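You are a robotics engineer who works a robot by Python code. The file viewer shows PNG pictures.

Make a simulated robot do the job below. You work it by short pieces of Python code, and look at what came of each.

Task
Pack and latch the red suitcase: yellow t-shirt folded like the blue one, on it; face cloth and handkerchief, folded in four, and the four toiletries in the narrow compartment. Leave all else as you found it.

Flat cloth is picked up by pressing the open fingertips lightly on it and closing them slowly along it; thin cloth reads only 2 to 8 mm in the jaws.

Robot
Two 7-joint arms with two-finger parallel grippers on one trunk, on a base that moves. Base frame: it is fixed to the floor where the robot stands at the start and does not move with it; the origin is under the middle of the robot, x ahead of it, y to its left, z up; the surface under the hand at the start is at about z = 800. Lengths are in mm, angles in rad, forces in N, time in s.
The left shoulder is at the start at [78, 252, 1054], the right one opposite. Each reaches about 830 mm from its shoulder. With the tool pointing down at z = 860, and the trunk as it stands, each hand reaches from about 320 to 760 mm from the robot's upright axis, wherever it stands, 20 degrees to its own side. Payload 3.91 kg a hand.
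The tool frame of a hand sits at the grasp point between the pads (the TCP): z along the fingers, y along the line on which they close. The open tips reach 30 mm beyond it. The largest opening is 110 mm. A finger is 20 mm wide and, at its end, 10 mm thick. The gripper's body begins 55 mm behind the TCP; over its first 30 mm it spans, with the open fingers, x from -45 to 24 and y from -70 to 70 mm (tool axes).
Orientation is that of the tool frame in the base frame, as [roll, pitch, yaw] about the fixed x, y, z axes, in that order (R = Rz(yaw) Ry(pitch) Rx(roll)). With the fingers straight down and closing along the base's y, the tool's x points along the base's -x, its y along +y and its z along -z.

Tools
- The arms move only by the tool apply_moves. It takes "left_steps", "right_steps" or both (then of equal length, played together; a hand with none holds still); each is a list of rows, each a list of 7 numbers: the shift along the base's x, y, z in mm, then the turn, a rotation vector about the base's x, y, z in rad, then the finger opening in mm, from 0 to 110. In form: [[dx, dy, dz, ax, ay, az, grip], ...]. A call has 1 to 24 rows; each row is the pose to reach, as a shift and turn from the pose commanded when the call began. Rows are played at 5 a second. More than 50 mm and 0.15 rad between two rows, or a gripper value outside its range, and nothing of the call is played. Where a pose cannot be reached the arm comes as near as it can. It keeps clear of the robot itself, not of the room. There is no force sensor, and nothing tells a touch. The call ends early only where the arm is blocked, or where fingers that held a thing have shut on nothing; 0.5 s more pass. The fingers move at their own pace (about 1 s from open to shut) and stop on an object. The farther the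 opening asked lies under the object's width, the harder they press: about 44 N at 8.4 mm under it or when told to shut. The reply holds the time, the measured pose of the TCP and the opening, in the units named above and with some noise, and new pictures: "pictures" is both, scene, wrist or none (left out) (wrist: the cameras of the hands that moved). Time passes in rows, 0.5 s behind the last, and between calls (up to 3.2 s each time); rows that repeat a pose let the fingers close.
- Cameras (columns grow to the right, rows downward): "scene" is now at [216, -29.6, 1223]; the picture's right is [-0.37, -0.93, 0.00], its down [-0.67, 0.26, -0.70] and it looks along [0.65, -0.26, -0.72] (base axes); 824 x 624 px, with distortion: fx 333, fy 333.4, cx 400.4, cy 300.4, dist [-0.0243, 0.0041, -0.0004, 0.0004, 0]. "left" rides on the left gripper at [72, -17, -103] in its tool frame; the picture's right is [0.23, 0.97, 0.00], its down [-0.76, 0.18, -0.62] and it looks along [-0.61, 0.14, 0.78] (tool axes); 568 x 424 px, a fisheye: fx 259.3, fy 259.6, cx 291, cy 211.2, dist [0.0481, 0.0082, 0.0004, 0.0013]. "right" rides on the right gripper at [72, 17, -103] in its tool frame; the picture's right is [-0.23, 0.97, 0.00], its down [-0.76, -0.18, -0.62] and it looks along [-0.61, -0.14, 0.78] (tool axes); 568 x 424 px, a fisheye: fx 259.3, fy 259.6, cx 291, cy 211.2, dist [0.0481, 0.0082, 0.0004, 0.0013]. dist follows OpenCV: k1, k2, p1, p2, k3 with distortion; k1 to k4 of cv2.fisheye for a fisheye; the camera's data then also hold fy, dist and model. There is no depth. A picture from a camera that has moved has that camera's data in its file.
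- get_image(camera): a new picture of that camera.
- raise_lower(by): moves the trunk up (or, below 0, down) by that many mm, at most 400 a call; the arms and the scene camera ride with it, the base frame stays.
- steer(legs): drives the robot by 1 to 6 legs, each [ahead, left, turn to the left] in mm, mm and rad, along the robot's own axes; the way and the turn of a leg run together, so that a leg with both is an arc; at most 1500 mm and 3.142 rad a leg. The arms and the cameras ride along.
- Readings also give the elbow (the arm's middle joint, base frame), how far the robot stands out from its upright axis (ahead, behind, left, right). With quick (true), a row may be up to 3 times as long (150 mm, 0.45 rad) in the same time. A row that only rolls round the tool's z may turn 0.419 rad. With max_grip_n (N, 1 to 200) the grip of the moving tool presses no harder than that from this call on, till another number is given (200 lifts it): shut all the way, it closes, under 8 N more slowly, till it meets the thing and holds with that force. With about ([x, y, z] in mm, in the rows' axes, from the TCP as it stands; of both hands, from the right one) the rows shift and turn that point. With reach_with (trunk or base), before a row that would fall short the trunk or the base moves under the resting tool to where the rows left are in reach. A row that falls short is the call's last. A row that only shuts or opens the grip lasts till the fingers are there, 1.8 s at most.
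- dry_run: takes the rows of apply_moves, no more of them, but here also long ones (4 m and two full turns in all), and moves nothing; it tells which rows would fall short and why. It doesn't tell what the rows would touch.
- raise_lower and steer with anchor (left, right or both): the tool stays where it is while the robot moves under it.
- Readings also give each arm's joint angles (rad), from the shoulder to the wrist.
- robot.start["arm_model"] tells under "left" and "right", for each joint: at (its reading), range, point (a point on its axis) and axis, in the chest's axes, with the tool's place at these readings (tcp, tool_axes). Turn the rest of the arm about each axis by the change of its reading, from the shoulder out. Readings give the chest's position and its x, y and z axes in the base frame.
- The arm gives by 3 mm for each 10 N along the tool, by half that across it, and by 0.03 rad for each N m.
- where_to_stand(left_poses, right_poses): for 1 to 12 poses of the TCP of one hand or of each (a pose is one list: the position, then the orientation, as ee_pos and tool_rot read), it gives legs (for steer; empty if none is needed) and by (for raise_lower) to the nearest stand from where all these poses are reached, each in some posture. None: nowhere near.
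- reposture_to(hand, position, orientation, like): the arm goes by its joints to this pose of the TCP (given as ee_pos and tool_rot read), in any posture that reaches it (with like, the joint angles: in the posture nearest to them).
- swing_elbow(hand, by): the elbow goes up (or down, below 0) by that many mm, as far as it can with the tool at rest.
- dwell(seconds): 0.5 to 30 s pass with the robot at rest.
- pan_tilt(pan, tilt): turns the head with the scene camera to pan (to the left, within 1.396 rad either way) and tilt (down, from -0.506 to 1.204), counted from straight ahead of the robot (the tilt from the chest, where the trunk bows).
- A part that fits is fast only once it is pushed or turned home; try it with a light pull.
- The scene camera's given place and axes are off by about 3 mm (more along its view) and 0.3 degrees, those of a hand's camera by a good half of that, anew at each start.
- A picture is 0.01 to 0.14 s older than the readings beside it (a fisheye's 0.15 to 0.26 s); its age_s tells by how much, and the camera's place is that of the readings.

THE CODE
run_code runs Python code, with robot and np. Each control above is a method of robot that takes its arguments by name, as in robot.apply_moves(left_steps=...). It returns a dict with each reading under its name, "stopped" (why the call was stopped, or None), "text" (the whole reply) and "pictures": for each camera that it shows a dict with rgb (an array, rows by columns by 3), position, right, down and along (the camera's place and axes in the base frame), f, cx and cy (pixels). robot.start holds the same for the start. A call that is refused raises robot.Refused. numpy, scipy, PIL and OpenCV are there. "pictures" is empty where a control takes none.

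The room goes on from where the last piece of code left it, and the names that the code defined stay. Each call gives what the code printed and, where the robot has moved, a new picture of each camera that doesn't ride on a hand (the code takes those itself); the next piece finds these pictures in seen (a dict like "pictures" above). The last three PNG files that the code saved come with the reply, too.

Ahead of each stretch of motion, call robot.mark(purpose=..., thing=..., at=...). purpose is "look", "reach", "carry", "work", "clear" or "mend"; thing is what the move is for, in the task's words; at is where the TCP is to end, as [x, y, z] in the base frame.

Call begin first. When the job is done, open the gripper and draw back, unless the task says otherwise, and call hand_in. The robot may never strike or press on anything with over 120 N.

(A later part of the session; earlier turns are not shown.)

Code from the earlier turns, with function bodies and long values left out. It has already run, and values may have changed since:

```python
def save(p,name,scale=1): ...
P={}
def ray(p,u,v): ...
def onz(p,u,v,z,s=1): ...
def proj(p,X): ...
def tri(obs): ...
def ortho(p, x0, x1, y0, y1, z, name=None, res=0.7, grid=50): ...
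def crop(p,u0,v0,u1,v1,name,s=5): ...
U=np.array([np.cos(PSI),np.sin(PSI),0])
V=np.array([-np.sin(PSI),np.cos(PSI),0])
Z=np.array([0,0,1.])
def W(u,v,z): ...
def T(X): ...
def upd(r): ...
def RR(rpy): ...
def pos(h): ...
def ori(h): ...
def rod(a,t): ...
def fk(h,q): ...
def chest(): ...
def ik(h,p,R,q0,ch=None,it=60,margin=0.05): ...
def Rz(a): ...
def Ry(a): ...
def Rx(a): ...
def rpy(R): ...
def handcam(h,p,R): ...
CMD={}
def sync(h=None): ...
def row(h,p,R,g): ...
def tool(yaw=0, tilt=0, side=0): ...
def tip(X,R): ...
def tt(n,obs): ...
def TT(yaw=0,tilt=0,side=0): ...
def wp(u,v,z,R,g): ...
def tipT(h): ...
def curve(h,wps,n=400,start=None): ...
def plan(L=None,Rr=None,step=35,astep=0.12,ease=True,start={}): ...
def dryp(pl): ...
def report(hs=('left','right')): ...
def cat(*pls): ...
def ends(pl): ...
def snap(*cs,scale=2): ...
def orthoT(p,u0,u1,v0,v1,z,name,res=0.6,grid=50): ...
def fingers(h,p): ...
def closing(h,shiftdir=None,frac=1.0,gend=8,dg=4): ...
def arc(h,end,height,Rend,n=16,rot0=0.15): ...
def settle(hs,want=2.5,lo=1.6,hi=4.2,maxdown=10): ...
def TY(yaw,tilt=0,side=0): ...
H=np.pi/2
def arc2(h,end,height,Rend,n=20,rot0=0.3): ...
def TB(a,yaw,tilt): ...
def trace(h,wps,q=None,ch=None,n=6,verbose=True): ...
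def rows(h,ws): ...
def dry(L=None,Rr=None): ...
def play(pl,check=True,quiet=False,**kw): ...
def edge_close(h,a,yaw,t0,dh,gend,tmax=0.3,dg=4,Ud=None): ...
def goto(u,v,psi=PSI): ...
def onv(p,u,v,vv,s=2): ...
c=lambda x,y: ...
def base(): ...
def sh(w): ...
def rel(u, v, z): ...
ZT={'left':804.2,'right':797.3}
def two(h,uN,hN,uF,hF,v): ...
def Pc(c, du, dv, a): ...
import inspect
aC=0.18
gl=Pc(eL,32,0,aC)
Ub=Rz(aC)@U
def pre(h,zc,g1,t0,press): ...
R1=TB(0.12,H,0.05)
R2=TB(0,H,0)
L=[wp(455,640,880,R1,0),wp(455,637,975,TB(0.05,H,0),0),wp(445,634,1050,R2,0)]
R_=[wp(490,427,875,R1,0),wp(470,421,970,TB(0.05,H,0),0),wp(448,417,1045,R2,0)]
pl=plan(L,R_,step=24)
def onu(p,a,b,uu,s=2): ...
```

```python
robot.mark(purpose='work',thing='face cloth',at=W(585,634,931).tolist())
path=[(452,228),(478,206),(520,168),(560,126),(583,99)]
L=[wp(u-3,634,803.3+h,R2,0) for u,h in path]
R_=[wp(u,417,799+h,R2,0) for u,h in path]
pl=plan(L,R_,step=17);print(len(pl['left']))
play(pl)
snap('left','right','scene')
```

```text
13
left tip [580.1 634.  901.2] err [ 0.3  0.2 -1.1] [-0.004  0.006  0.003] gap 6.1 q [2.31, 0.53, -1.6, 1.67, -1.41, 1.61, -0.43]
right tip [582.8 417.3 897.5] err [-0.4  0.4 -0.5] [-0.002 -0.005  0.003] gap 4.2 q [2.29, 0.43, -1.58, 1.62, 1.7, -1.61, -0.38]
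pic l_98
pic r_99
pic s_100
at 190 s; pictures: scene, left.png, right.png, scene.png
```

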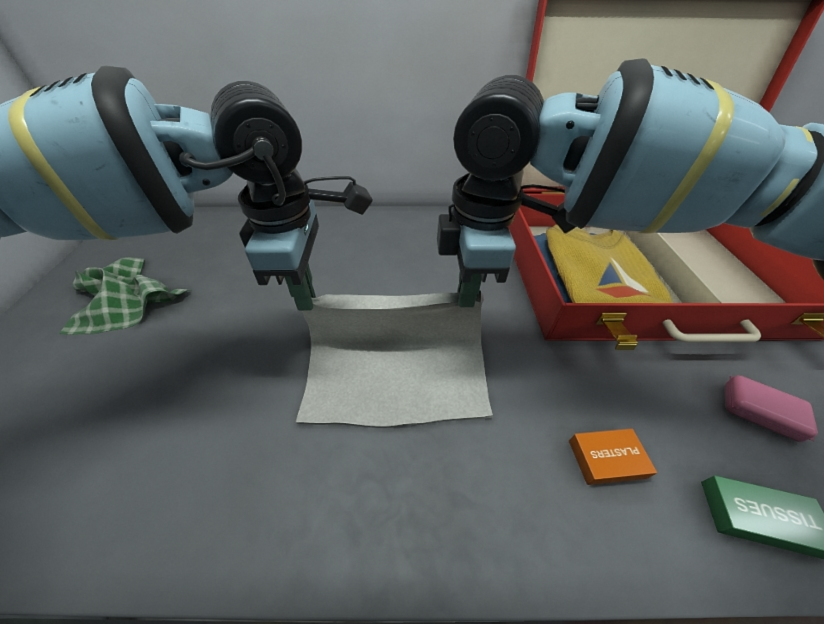

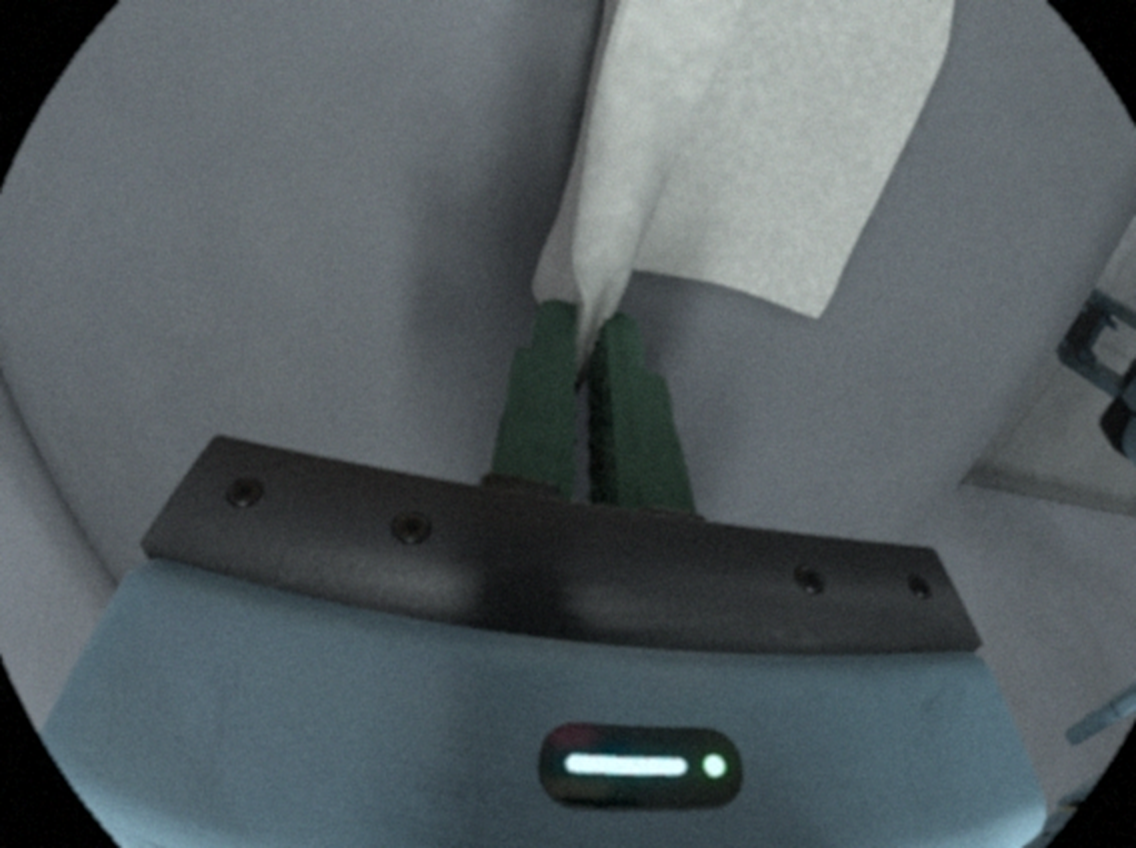

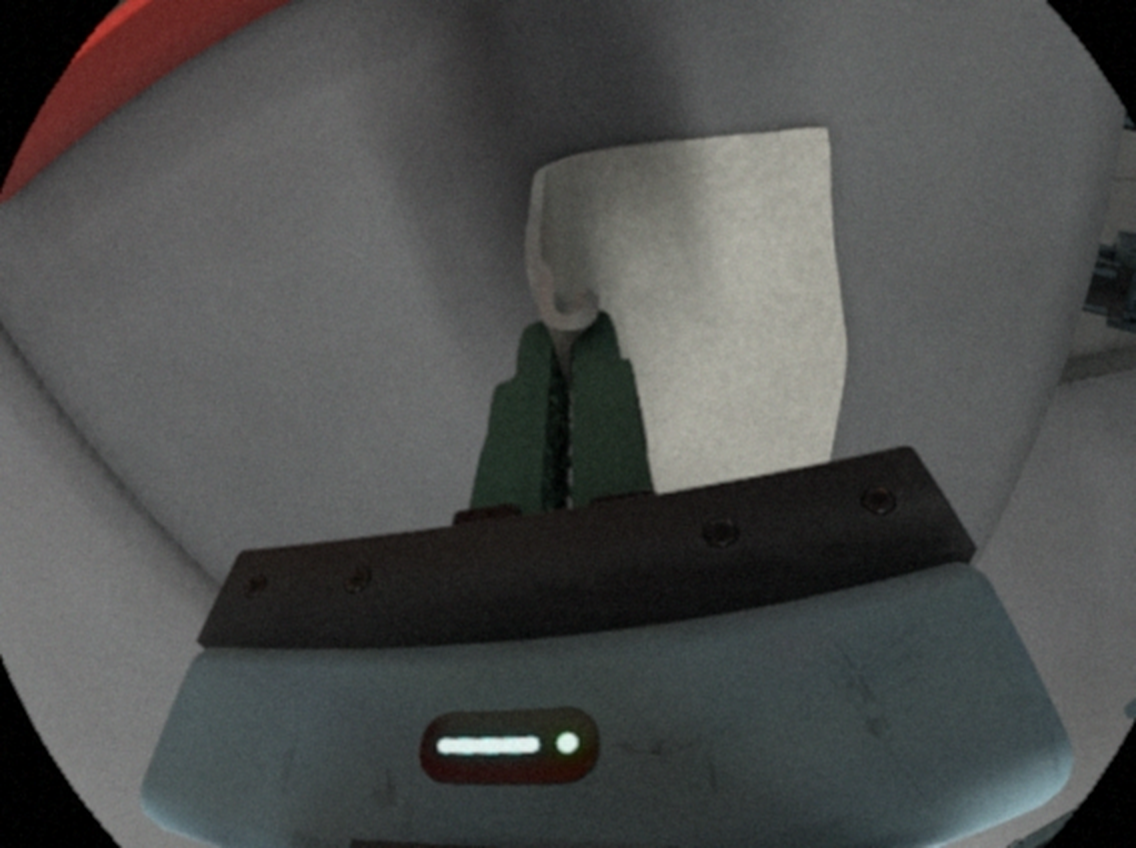

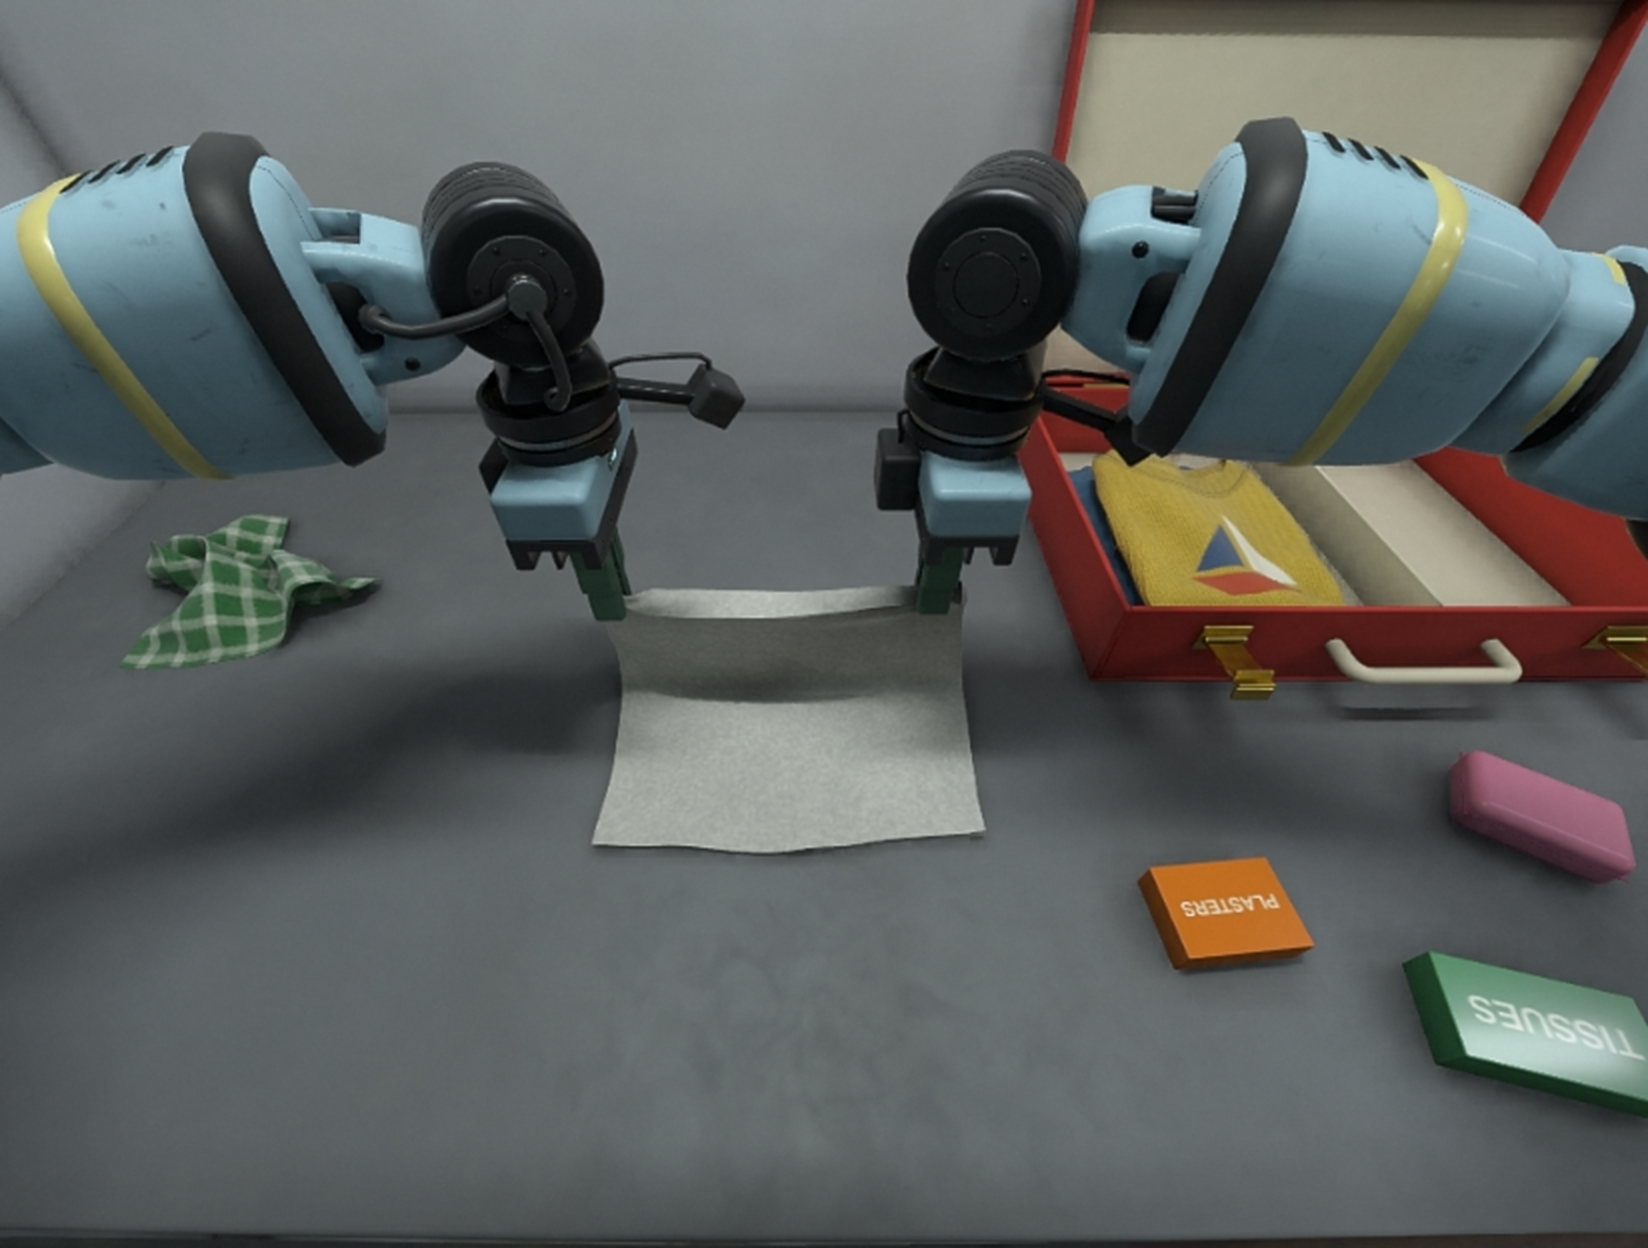

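```python
print('scene',T(onz(P['s'],594,844,804,2)),T(onz(P['s'],984,831,804,2)),T(onz(P['s'],770,852,804,2)))
print('left cam',T(onz(P['l'],819,318,806.2,2)),T(onz(P['l'],636,270,810,2)))
print('right cam',T(onz(P['r'],827,128,800.7,2)),T(onz(P['r'],600,150,800.7,2)))
orthoT(P['s'],400,640,360,700,804,'a.png',res=0.4,grid=20)
```

```text
scene [461.  641.4 804. ] [470.2 385.5 804. ] [456.1 526.4 804. ]
left cam [451.3 642.9 806.2] [551.9 642.5 810. ]
right cam [466.6 387.2 800.7] [567.3 381.8 800.7]
at 190 s; pictures: a.png
```

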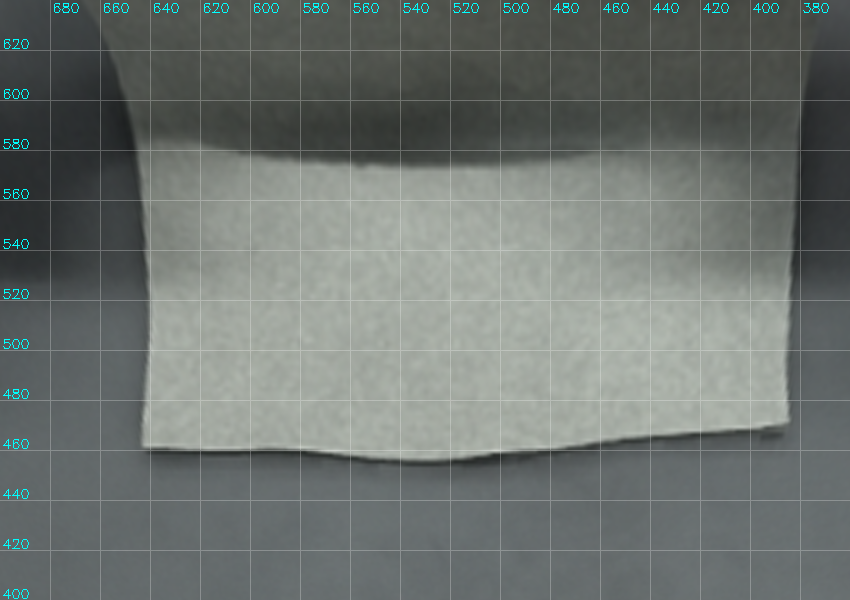

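```python
robot.mark(purpose='work',thing='face cloth',at=W(492,630,841).tolist())
Rm=TB(0.03,H,-0.05);Re=TB(0.05,H,-0.13)
L=[wp(560,633,803.3+80,R2,0),wp(521,631,803.3+44,Rm,0),wp(497,630,803.3+18,Re,0),wp(492,630,803.3+9,Re,0)]
R_=[wp(566,416,798.5+80,R2,0),wp(531,415,798.2+44,Rm,0),wp(509,414,797.8+18,Re,0),wp(504,414,797.7+9,Re,0)]
pl=plan(L,R_,step=15);print(len(pl['left']))
play(pl)
snap('left','right','scene')
```

```text
10
left tip [492.2 629.7 811.9] err [ 0.2 -0.2 -0.4] [-0.002 -0.     0.002] gap 6.1 q [2.18, 0.6, -1.69, 1.94, -1.45, 1.49, -0.2]
right tip [504.  414.9 806.6] err [-0.1  1.  -0. ] [-0.002 -0.002  0.005] gap 4.2 q [2.13, 0.49, -1.64, 1.85, 1.66, -1.53, -0.27]
pic l_101
pic r_102
pic s_103
at 192 s; pictures: scene, left.png, right.png, scene.png
```

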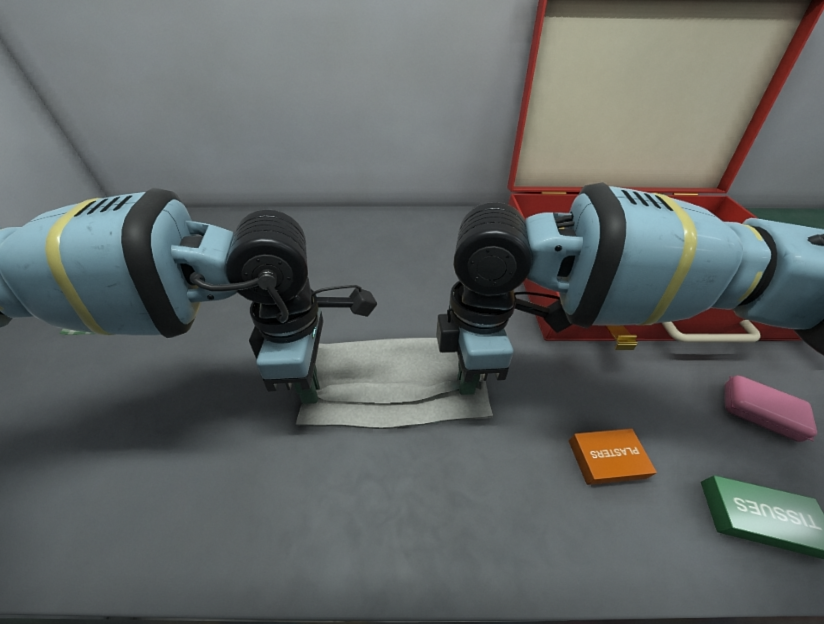

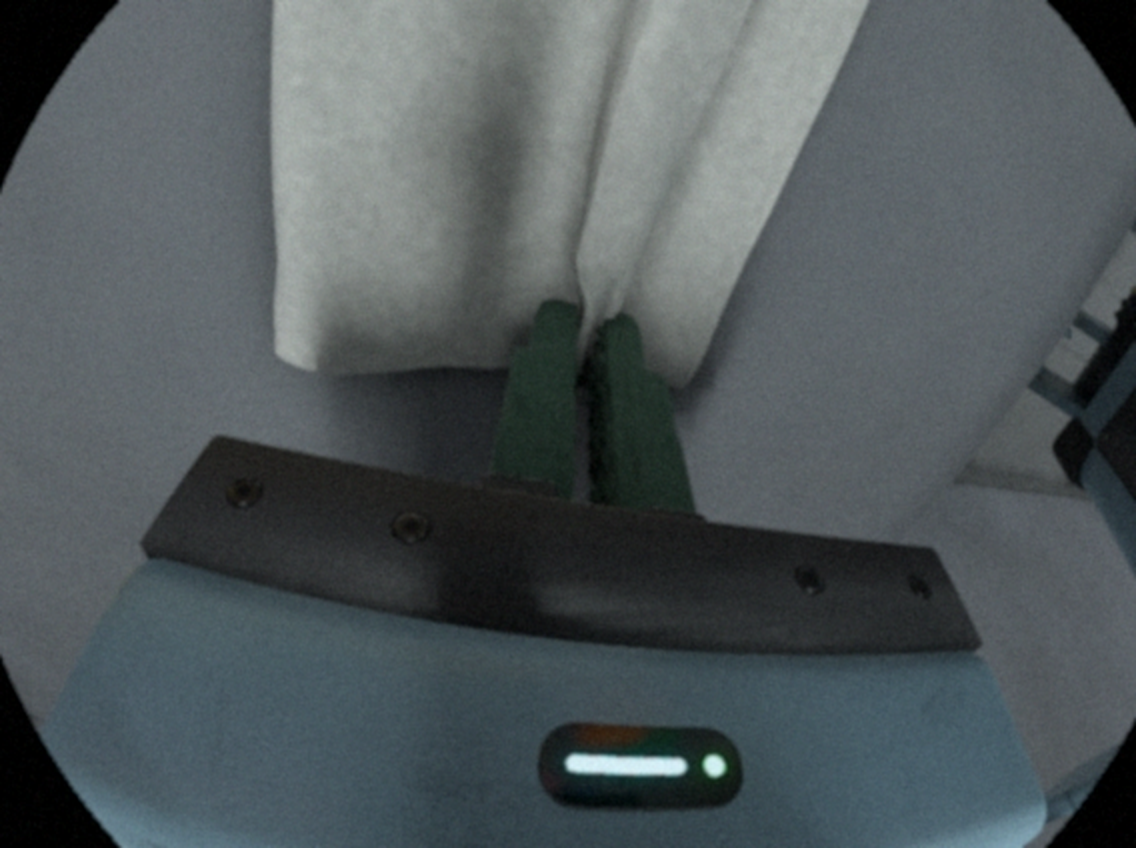

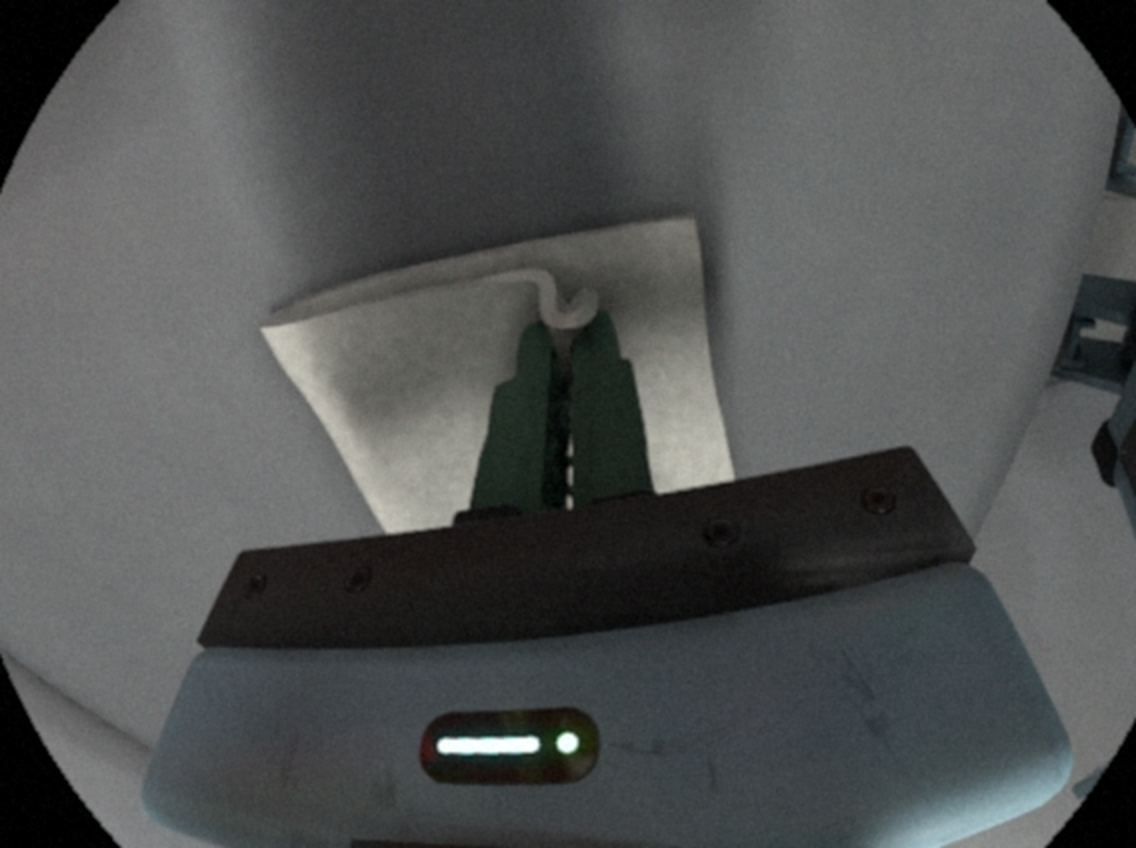

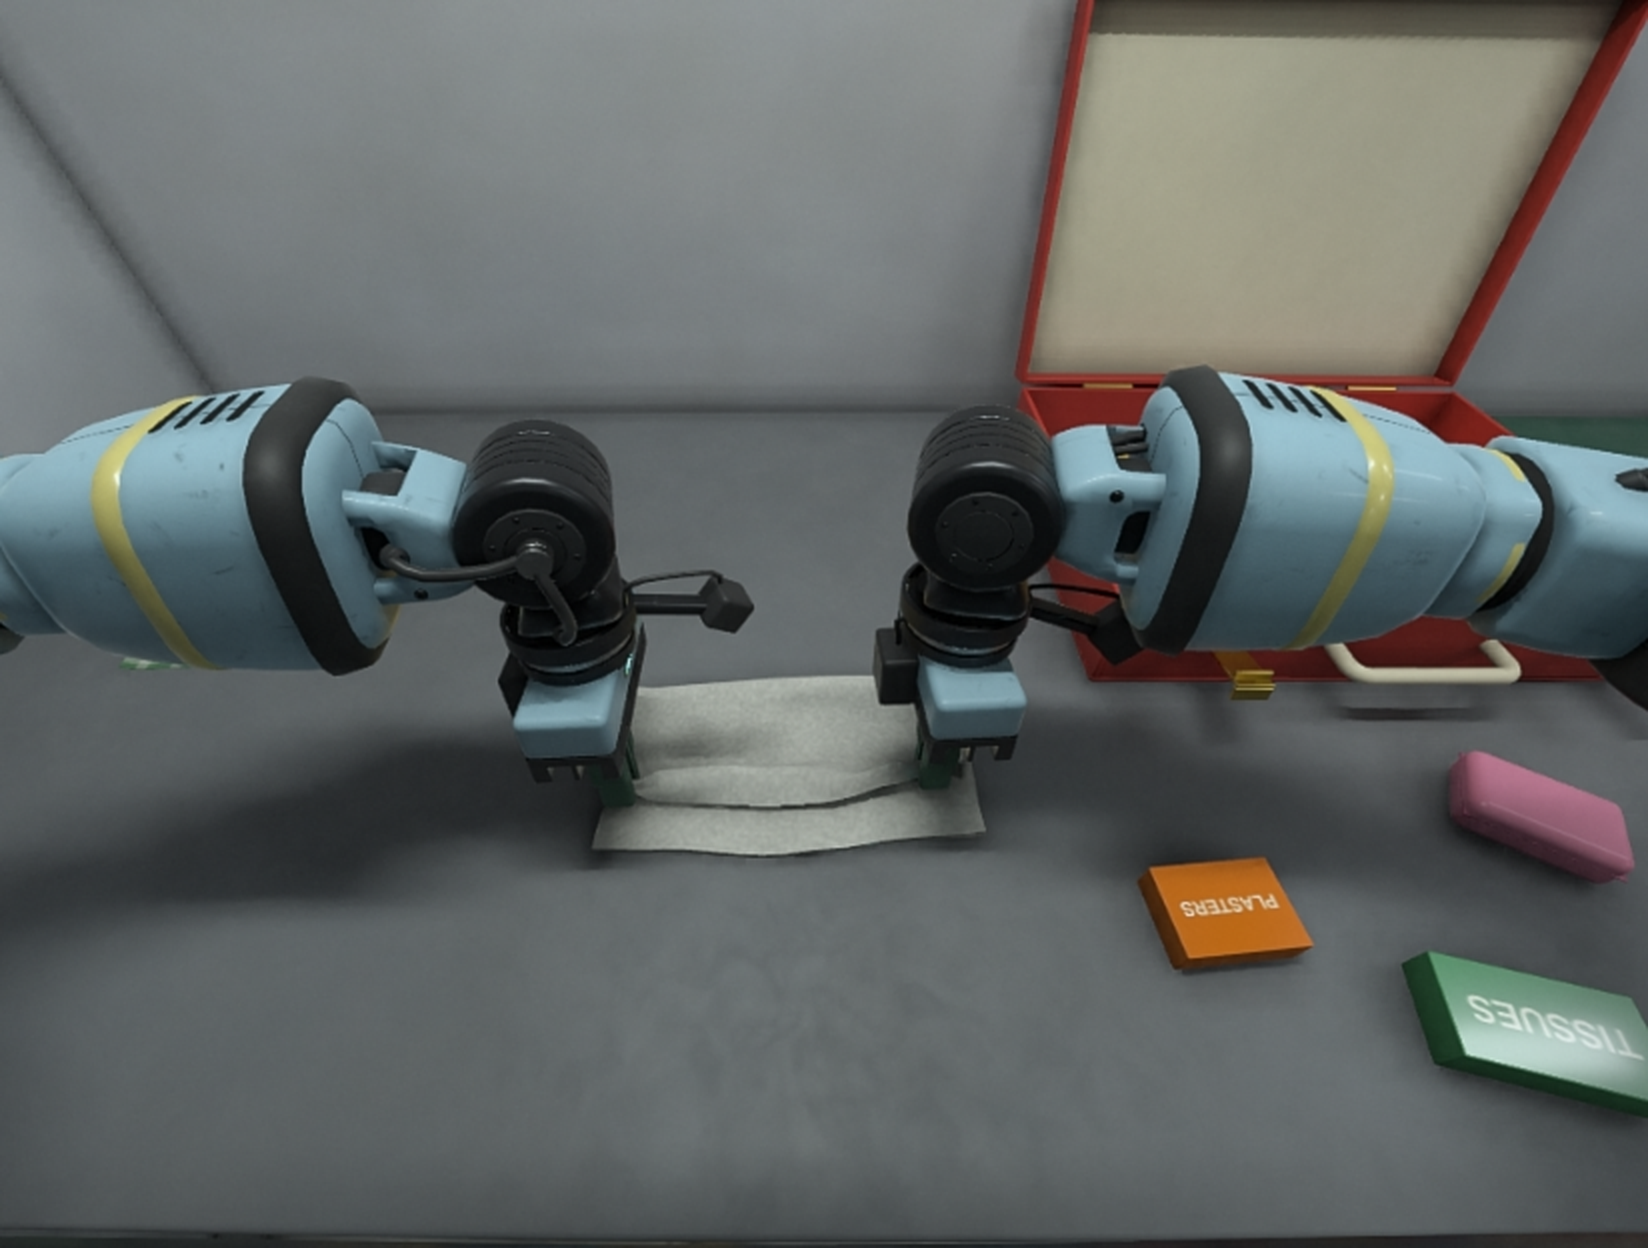

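```python
print('left cam',T(onz(P['l'],687,387,806.2,2)),T(onz(P['l'],720,315,806.2,2)),'fold',T(onz(P['l'],275,350,811,2)),'side',T(onz(P['l'],450,368,809,2)))
print('right cam',T(onz(P['r'],695,217,800.7,2)),T(onz(P['r'],706,300,800.7,2)),'fold',T(onz(P['r'],262,327,805,2)),'top side',T(onz(P['r'],500,275,804,2)),'bot side',T(onz(P['r'],500,247,800,2)))
crop(P['r'],220,90,380,200,'a.png',7)
```

```text
left cam [449.9 643.4 806.2] [450.3 615.  806.2] fold [582.3 650.5 811. ] side [528.2 649.2 809. ]
right cam [465.7 387.4 800.7] [464.2 414.2 800.7] fold [596. 387. 805.] top side [522.8 391.8 804. ] bot side [521.2 385.1 800. ]
at 192 s; pictures: a.png
```

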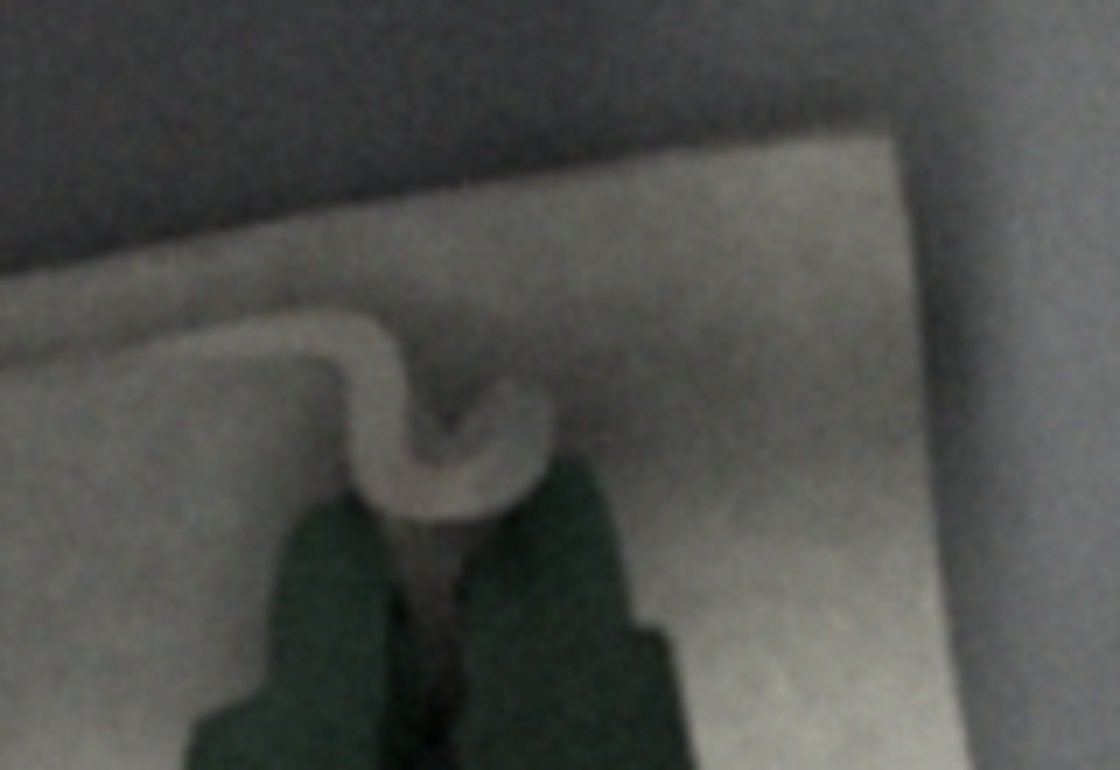

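```python
def opening(h,dirv,gs,g0=6,shift=np.zeros(3)):
    p,R,_=CMD[h];y=R[:,1]*np.sign(R[:,1]@dirv)
    return [(p+shift+y*(g-g0)/2,R,float(g)) for g in gs]
robot.mark(purpose='clear',thing='face cloth',at=W(465,627,845).tolist())
sh=-2*U-4*V
pl={h:[(CMD[h][0]+sh,CMD[h][1],0.)]+opening(h,-U,[18,32,46,58],shift=sh) for h in('left','right')}
play(pl,check=False)
snap('left','right','scene')
```

```text
left tip [464.3 625.2 814.8] err [-0.   0.5 -0.8] [-0.    -0.002 -0.   ] gap 58.2 q [2.18, 0.61, -1.68, 2.04, -1.45, 1.49, -0.11]
right tip [475.9 408.9 809.6] err [-0.6  0.2 -0.4] [-0.    -0.009  0.007] gap 57.8 q [2.15, 0.53, -1.66, 1.97, 1.66, -1.52, -0.2]
pic l_104
pic r_105
pic s_106
at 194 s; pictures: scene, left.png, right.png, scene.png
```

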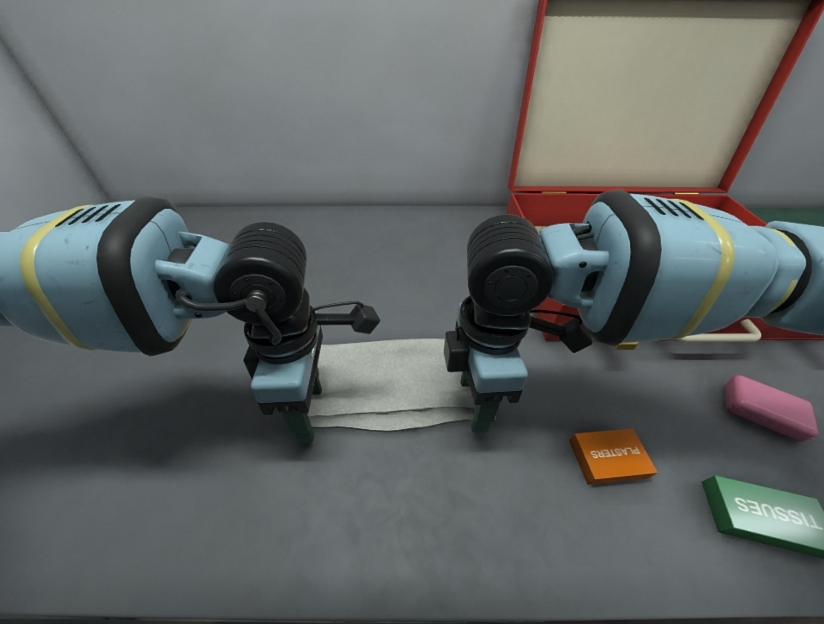

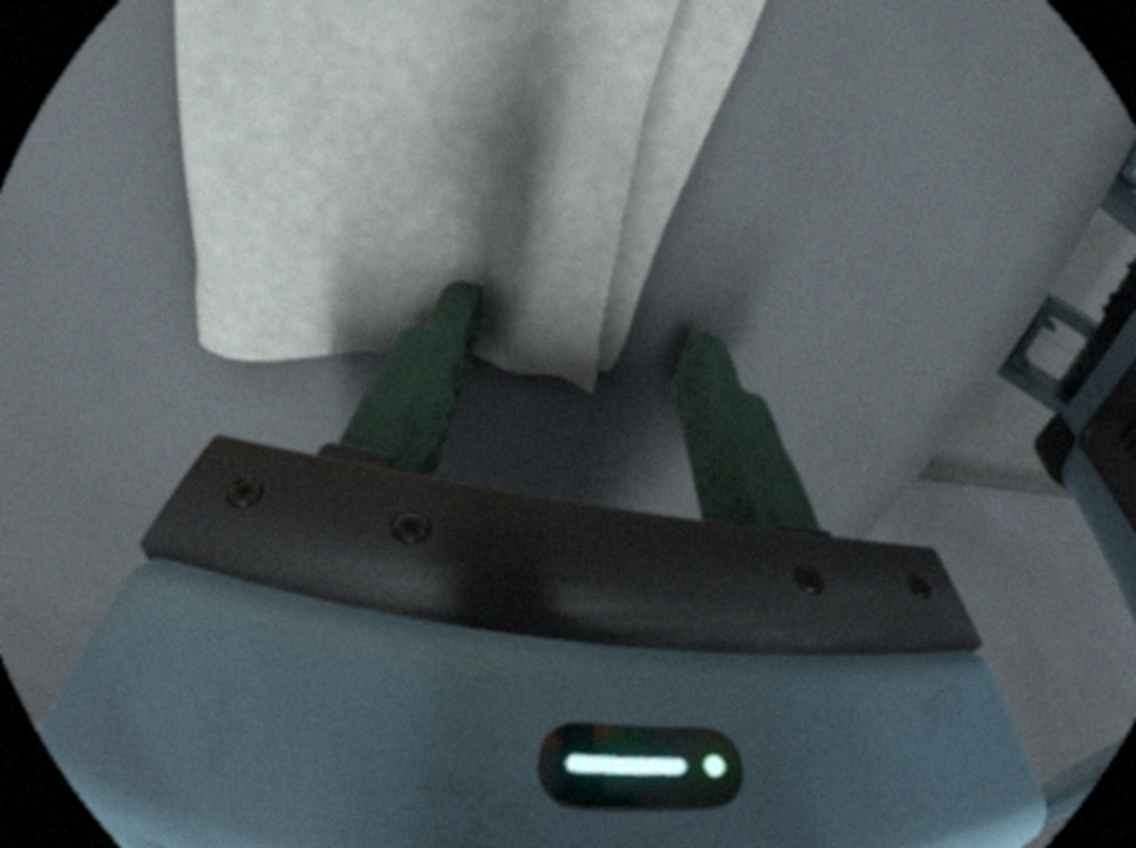

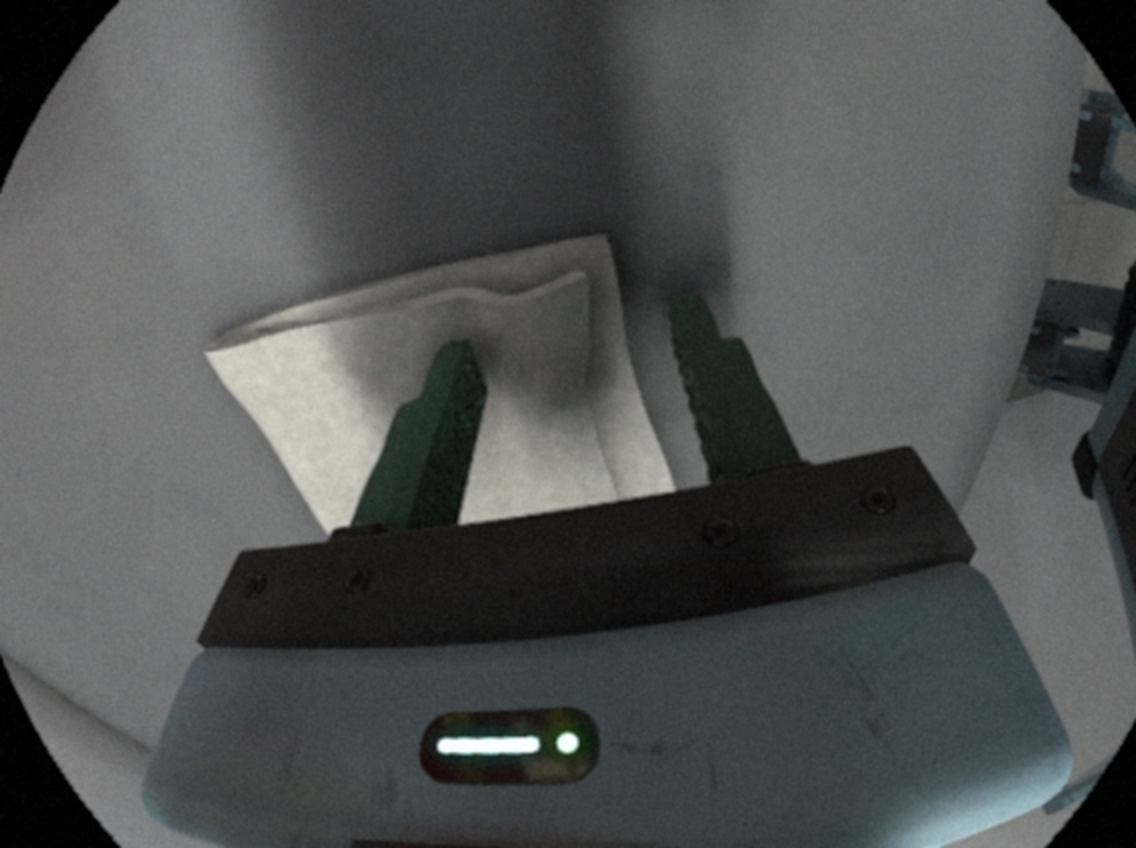

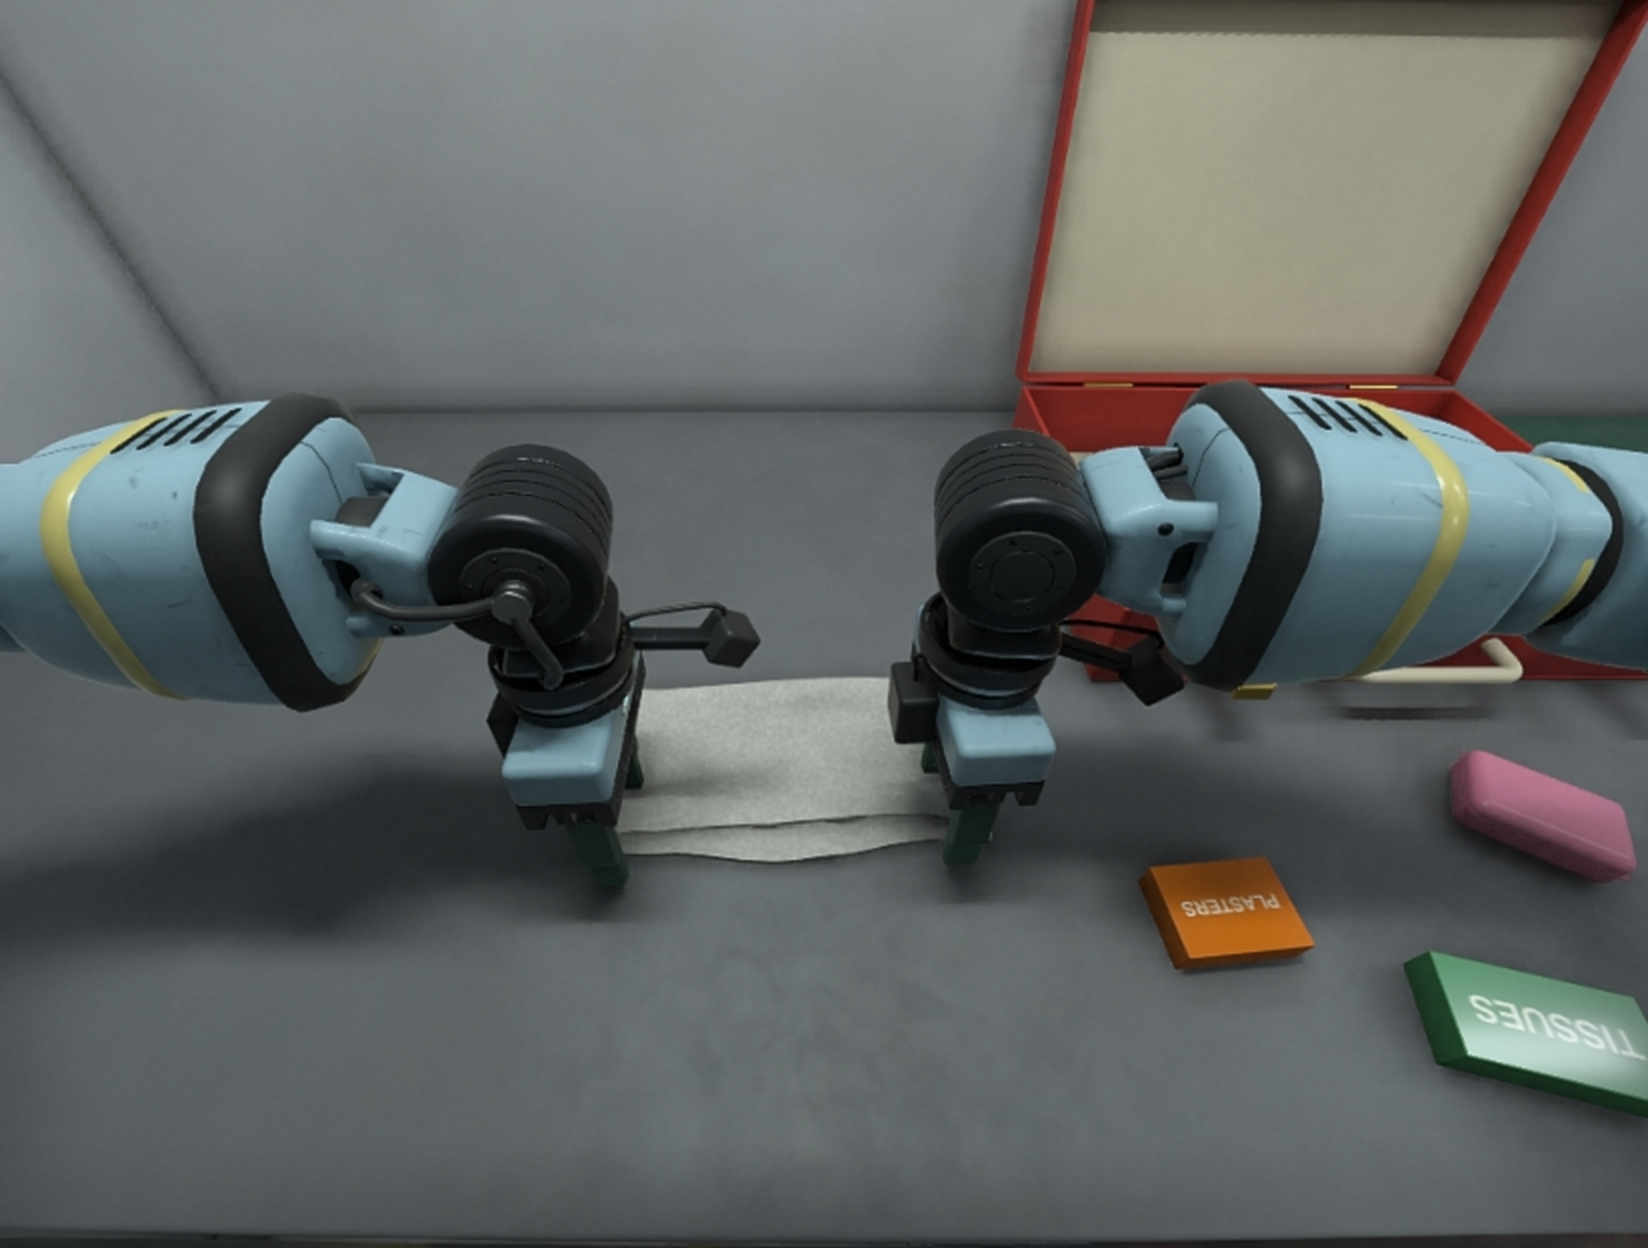

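```python
print('left cam bot',T(onz(P['l'],614,370,806.2,2)),'top',T(onz(P['l'],594,393,810,2)),'fold',T(onz(P['l'],200,345,811,2)))
print('right cam bot',T(onz(P['r'],607,235,800.7,2)),'top',T(onz(P['r'],585,271,804,2)),'fold',T(onz(P['r'],206,352,805,2)))
print('scene mid: bot',T(onz(P['s'],785,861,804,2)),'top',T(onz(P['s'],785,823,808,2)),'fold',T(onz(P['s'],785,678,811,2)))
orthoT(P['s'],400,640,360,700,807,'a.png',res=0.4,grid=20)
import json
print(json.dumps(robot.start['arm_model'])[:2500])
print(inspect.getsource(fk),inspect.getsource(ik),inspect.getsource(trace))
```

```text
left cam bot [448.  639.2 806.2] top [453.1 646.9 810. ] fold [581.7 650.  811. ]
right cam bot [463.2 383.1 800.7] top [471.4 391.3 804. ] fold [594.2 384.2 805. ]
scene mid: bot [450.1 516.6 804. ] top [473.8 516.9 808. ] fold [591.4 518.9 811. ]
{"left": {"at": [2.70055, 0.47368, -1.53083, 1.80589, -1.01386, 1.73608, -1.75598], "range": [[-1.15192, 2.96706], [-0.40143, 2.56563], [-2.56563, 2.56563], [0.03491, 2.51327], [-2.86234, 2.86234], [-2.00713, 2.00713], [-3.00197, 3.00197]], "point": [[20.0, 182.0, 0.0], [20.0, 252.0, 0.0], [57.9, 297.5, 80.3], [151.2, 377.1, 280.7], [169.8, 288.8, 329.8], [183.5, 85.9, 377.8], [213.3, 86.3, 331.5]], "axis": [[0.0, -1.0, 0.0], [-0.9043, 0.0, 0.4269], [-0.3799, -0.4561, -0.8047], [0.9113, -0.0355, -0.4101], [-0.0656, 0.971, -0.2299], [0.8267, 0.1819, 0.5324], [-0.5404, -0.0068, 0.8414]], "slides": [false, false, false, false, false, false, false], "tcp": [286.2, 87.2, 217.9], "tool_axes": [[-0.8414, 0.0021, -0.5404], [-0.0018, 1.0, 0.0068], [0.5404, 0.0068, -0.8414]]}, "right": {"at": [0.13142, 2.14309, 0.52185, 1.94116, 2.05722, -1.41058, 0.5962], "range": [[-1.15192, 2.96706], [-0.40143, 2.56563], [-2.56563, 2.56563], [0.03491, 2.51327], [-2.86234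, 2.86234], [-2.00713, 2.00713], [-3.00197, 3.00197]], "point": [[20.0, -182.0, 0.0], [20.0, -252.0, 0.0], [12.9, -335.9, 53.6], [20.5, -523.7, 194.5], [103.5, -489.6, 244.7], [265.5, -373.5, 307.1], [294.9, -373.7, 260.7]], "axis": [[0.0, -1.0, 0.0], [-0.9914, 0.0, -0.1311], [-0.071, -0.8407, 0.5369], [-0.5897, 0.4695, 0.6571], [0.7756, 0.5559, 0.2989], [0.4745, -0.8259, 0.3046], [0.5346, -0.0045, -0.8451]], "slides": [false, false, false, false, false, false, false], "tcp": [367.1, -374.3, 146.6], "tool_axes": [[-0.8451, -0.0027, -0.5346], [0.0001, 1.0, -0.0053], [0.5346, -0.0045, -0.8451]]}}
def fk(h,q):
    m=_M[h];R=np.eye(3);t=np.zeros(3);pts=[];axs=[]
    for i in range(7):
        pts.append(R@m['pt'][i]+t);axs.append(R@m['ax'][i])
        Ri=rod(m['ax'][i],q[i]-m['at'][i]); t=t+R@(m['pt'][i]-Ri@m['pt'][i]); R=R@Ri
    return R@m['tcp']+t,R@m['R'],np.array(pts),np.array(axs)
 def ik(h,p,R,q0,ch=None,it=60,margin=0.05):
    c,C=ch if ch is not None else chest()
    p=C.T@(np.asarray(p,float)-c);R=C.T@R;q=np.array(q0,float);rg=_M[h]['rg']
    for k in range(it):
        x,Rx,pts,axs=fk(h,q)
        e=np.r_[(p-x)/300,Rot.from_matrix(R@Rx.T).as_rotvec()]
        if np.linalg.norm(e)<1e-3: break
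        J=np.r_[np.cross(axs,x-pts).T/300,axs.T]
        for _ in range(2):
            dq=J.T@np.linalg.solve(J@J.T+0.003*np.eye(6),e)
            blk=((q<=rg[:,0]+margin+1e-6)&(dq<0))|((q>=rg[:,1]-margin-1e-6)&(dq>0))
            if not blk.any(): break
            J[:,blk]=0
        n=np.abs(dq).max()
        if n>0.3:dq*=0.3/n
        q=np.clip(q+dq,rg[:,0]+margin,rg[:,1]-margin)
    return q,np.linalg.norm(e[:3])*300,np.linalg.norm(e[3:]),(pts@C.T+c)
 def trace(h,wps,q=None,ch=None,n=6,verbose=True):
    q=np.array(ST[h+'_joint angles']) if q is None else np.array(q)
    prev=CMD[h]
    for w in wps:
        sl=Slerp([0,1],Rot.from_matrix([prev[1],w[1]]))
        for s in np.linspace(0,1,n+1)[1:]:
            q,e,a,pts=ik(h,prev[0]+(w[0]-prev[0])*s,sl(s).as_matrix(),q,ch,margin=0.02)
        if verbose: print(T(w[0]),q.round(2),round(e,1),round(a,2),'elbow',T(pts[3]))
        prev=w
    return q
at 194 s; pictures: a.png
```

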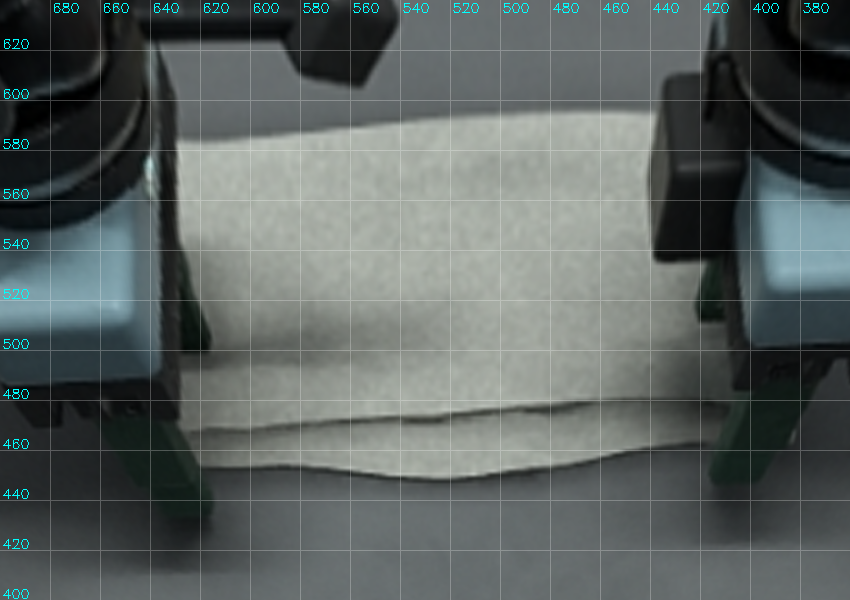

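```python
def test(farh,yf,tf,yn,tn,uf=578,un=484,vm=517,g=60):
    nearh='left' if farh=='right' else 'right'
    ws={}
    for h,u,y,t in((farh,uf,yf,tf),(nearh,un,yn,tn)):
        Rn=TY(y,t);s=1 if h=='left' else -1;t0=tipT(h)
        Rm=TY((H+y)/2,t/2)
        ws[h]=[wp(t0[0],t0[1],850,CMD[h][1],g),wp(u+(15 if h==farh else -15),vm+s*90,860,Rm,g),wp(u,vm+s*10,845,Rn,g),wp(u,vm,ZT[h]+6,Rn,g)]
    pl=plan(ws['left'],ws['right'],step=30)
    return pl
for args in [('left',0,-0.2,0,0.2),('left',0,-0.1,0,0.35),('left',0,0,0,0.45),('right',np.pi-1e-3,0,0,0.1),('right',np.pi-1e-3,0,0,0.2),('left',np.pi-1e-3,0,0,0.15),('right',0,-0.2,0,0.25)]:
    pl=test(*args);print(args,len(pl['left']));print(dryp(pl)[:600]);print()
```

```text
('left', 0, -0.2, 0, 0.2) 18
every row is in reach

('left', 0, -0.1, 0, 0.35) 18
every row is in reach

('left', 0, 0, 0, 0.45) 19
every row is in reach

('right', 3.1405926535897932, 0, 0, 0.1) 18
every row is in reach

('right', 3.1405926535897932, 0, 0, 0.2) 18
every row is in reach

('left', 3.1405926535897932, 0, 0, 0.15) 18
every row is in reach

('right', 0, -0.2, 0, 0.25) 18
every row is in reach
at 194 s; pictures: scene
```

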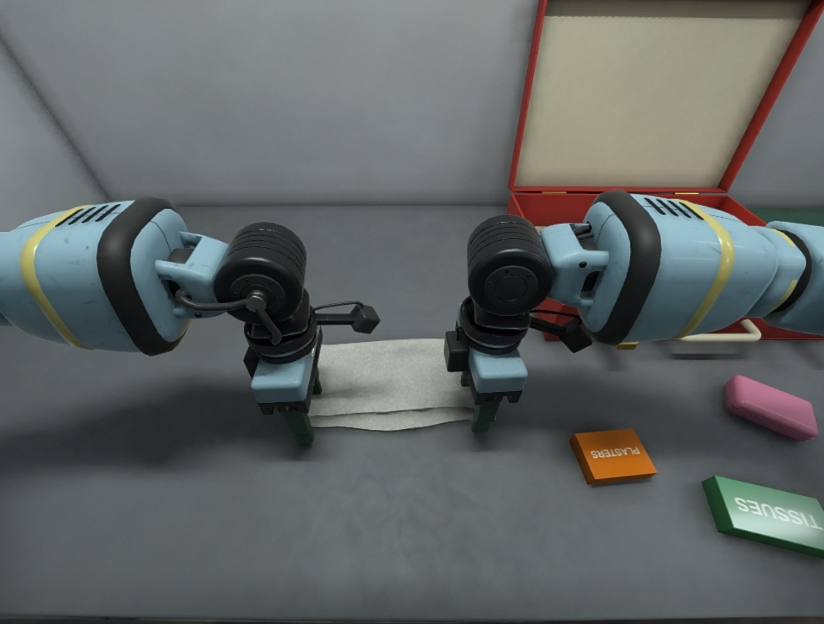

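```python
for args in [('left',0,0,0,0,578,484),('left',0,0,0,0,550,520),('left',0,-0.1,0,0.1,578,484),('right',np.pi-1e-3,0,0,0,578,484),('right',np.pi-1e-3,0,0,0,560,500)]:
    pl=test(*args);print(args,len(pl['left']));print(dryp(pl)[:700]);print()
crop(P['s_96'],0,0,420,330,'a.png',4);crop(P['s_96'],420,0,824,330,'b.png',4)
```

```text
('left', 0, 0, 0, 0, 578, 484) 18
right hand would fall short: row 17, 18 (row 17: the arm would meet the other arm; short by 22.0 mm and 0.017 rad; the last pose is in reach with the trunk moved by -50.0 mm; with reach_with the robot looks for a place from which the rows are in reach)

('left', 0, 0, 0, 0, 550, 520) 18
left hand would fall short: row 14, 15 (row 14: the arm would meet the other arm; short by 11.0 mm and 0.087 rad; another posture of the arm reaches the last pose; with reach_with the robot looks for a place from which the rows are in reach)
right hand would fall short: row 14, 15 (row 14: the arm would meet the other arm; short by 7.0 mm and 0.052 rad; another posture of the arm reaches the last pose; with reach_with the robot looks for a place from which the rows are in reach)

('left', 0, -0.1, 0, 0.1, 578, 484) 18
every row is in reach

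('right', 3.1405926535897932, 0, 0, 0, 578, 484) 18
every row is in reach

('right', 3.1405926535897932, 0, 0, 0, 560, 500) 18
left hand would fall short: row 15, 16 (row 15: the arm would meet the other arm; short by 7.0 mm and 0.07 rad; another posture of the arm reaches the last pose; with reach_with the robot looks for a place from which the rows are in reach)
right hand would fall short: row 15, 16 (row 15: the arm would meet the other arm; short by 12.0 mm and 0.105 rad; another posture of the arm reaches the last pose; with reach_with the robot looks for a place from which the rows are in reach)
at 194 s; pictures: scene, a.png, b.png
```

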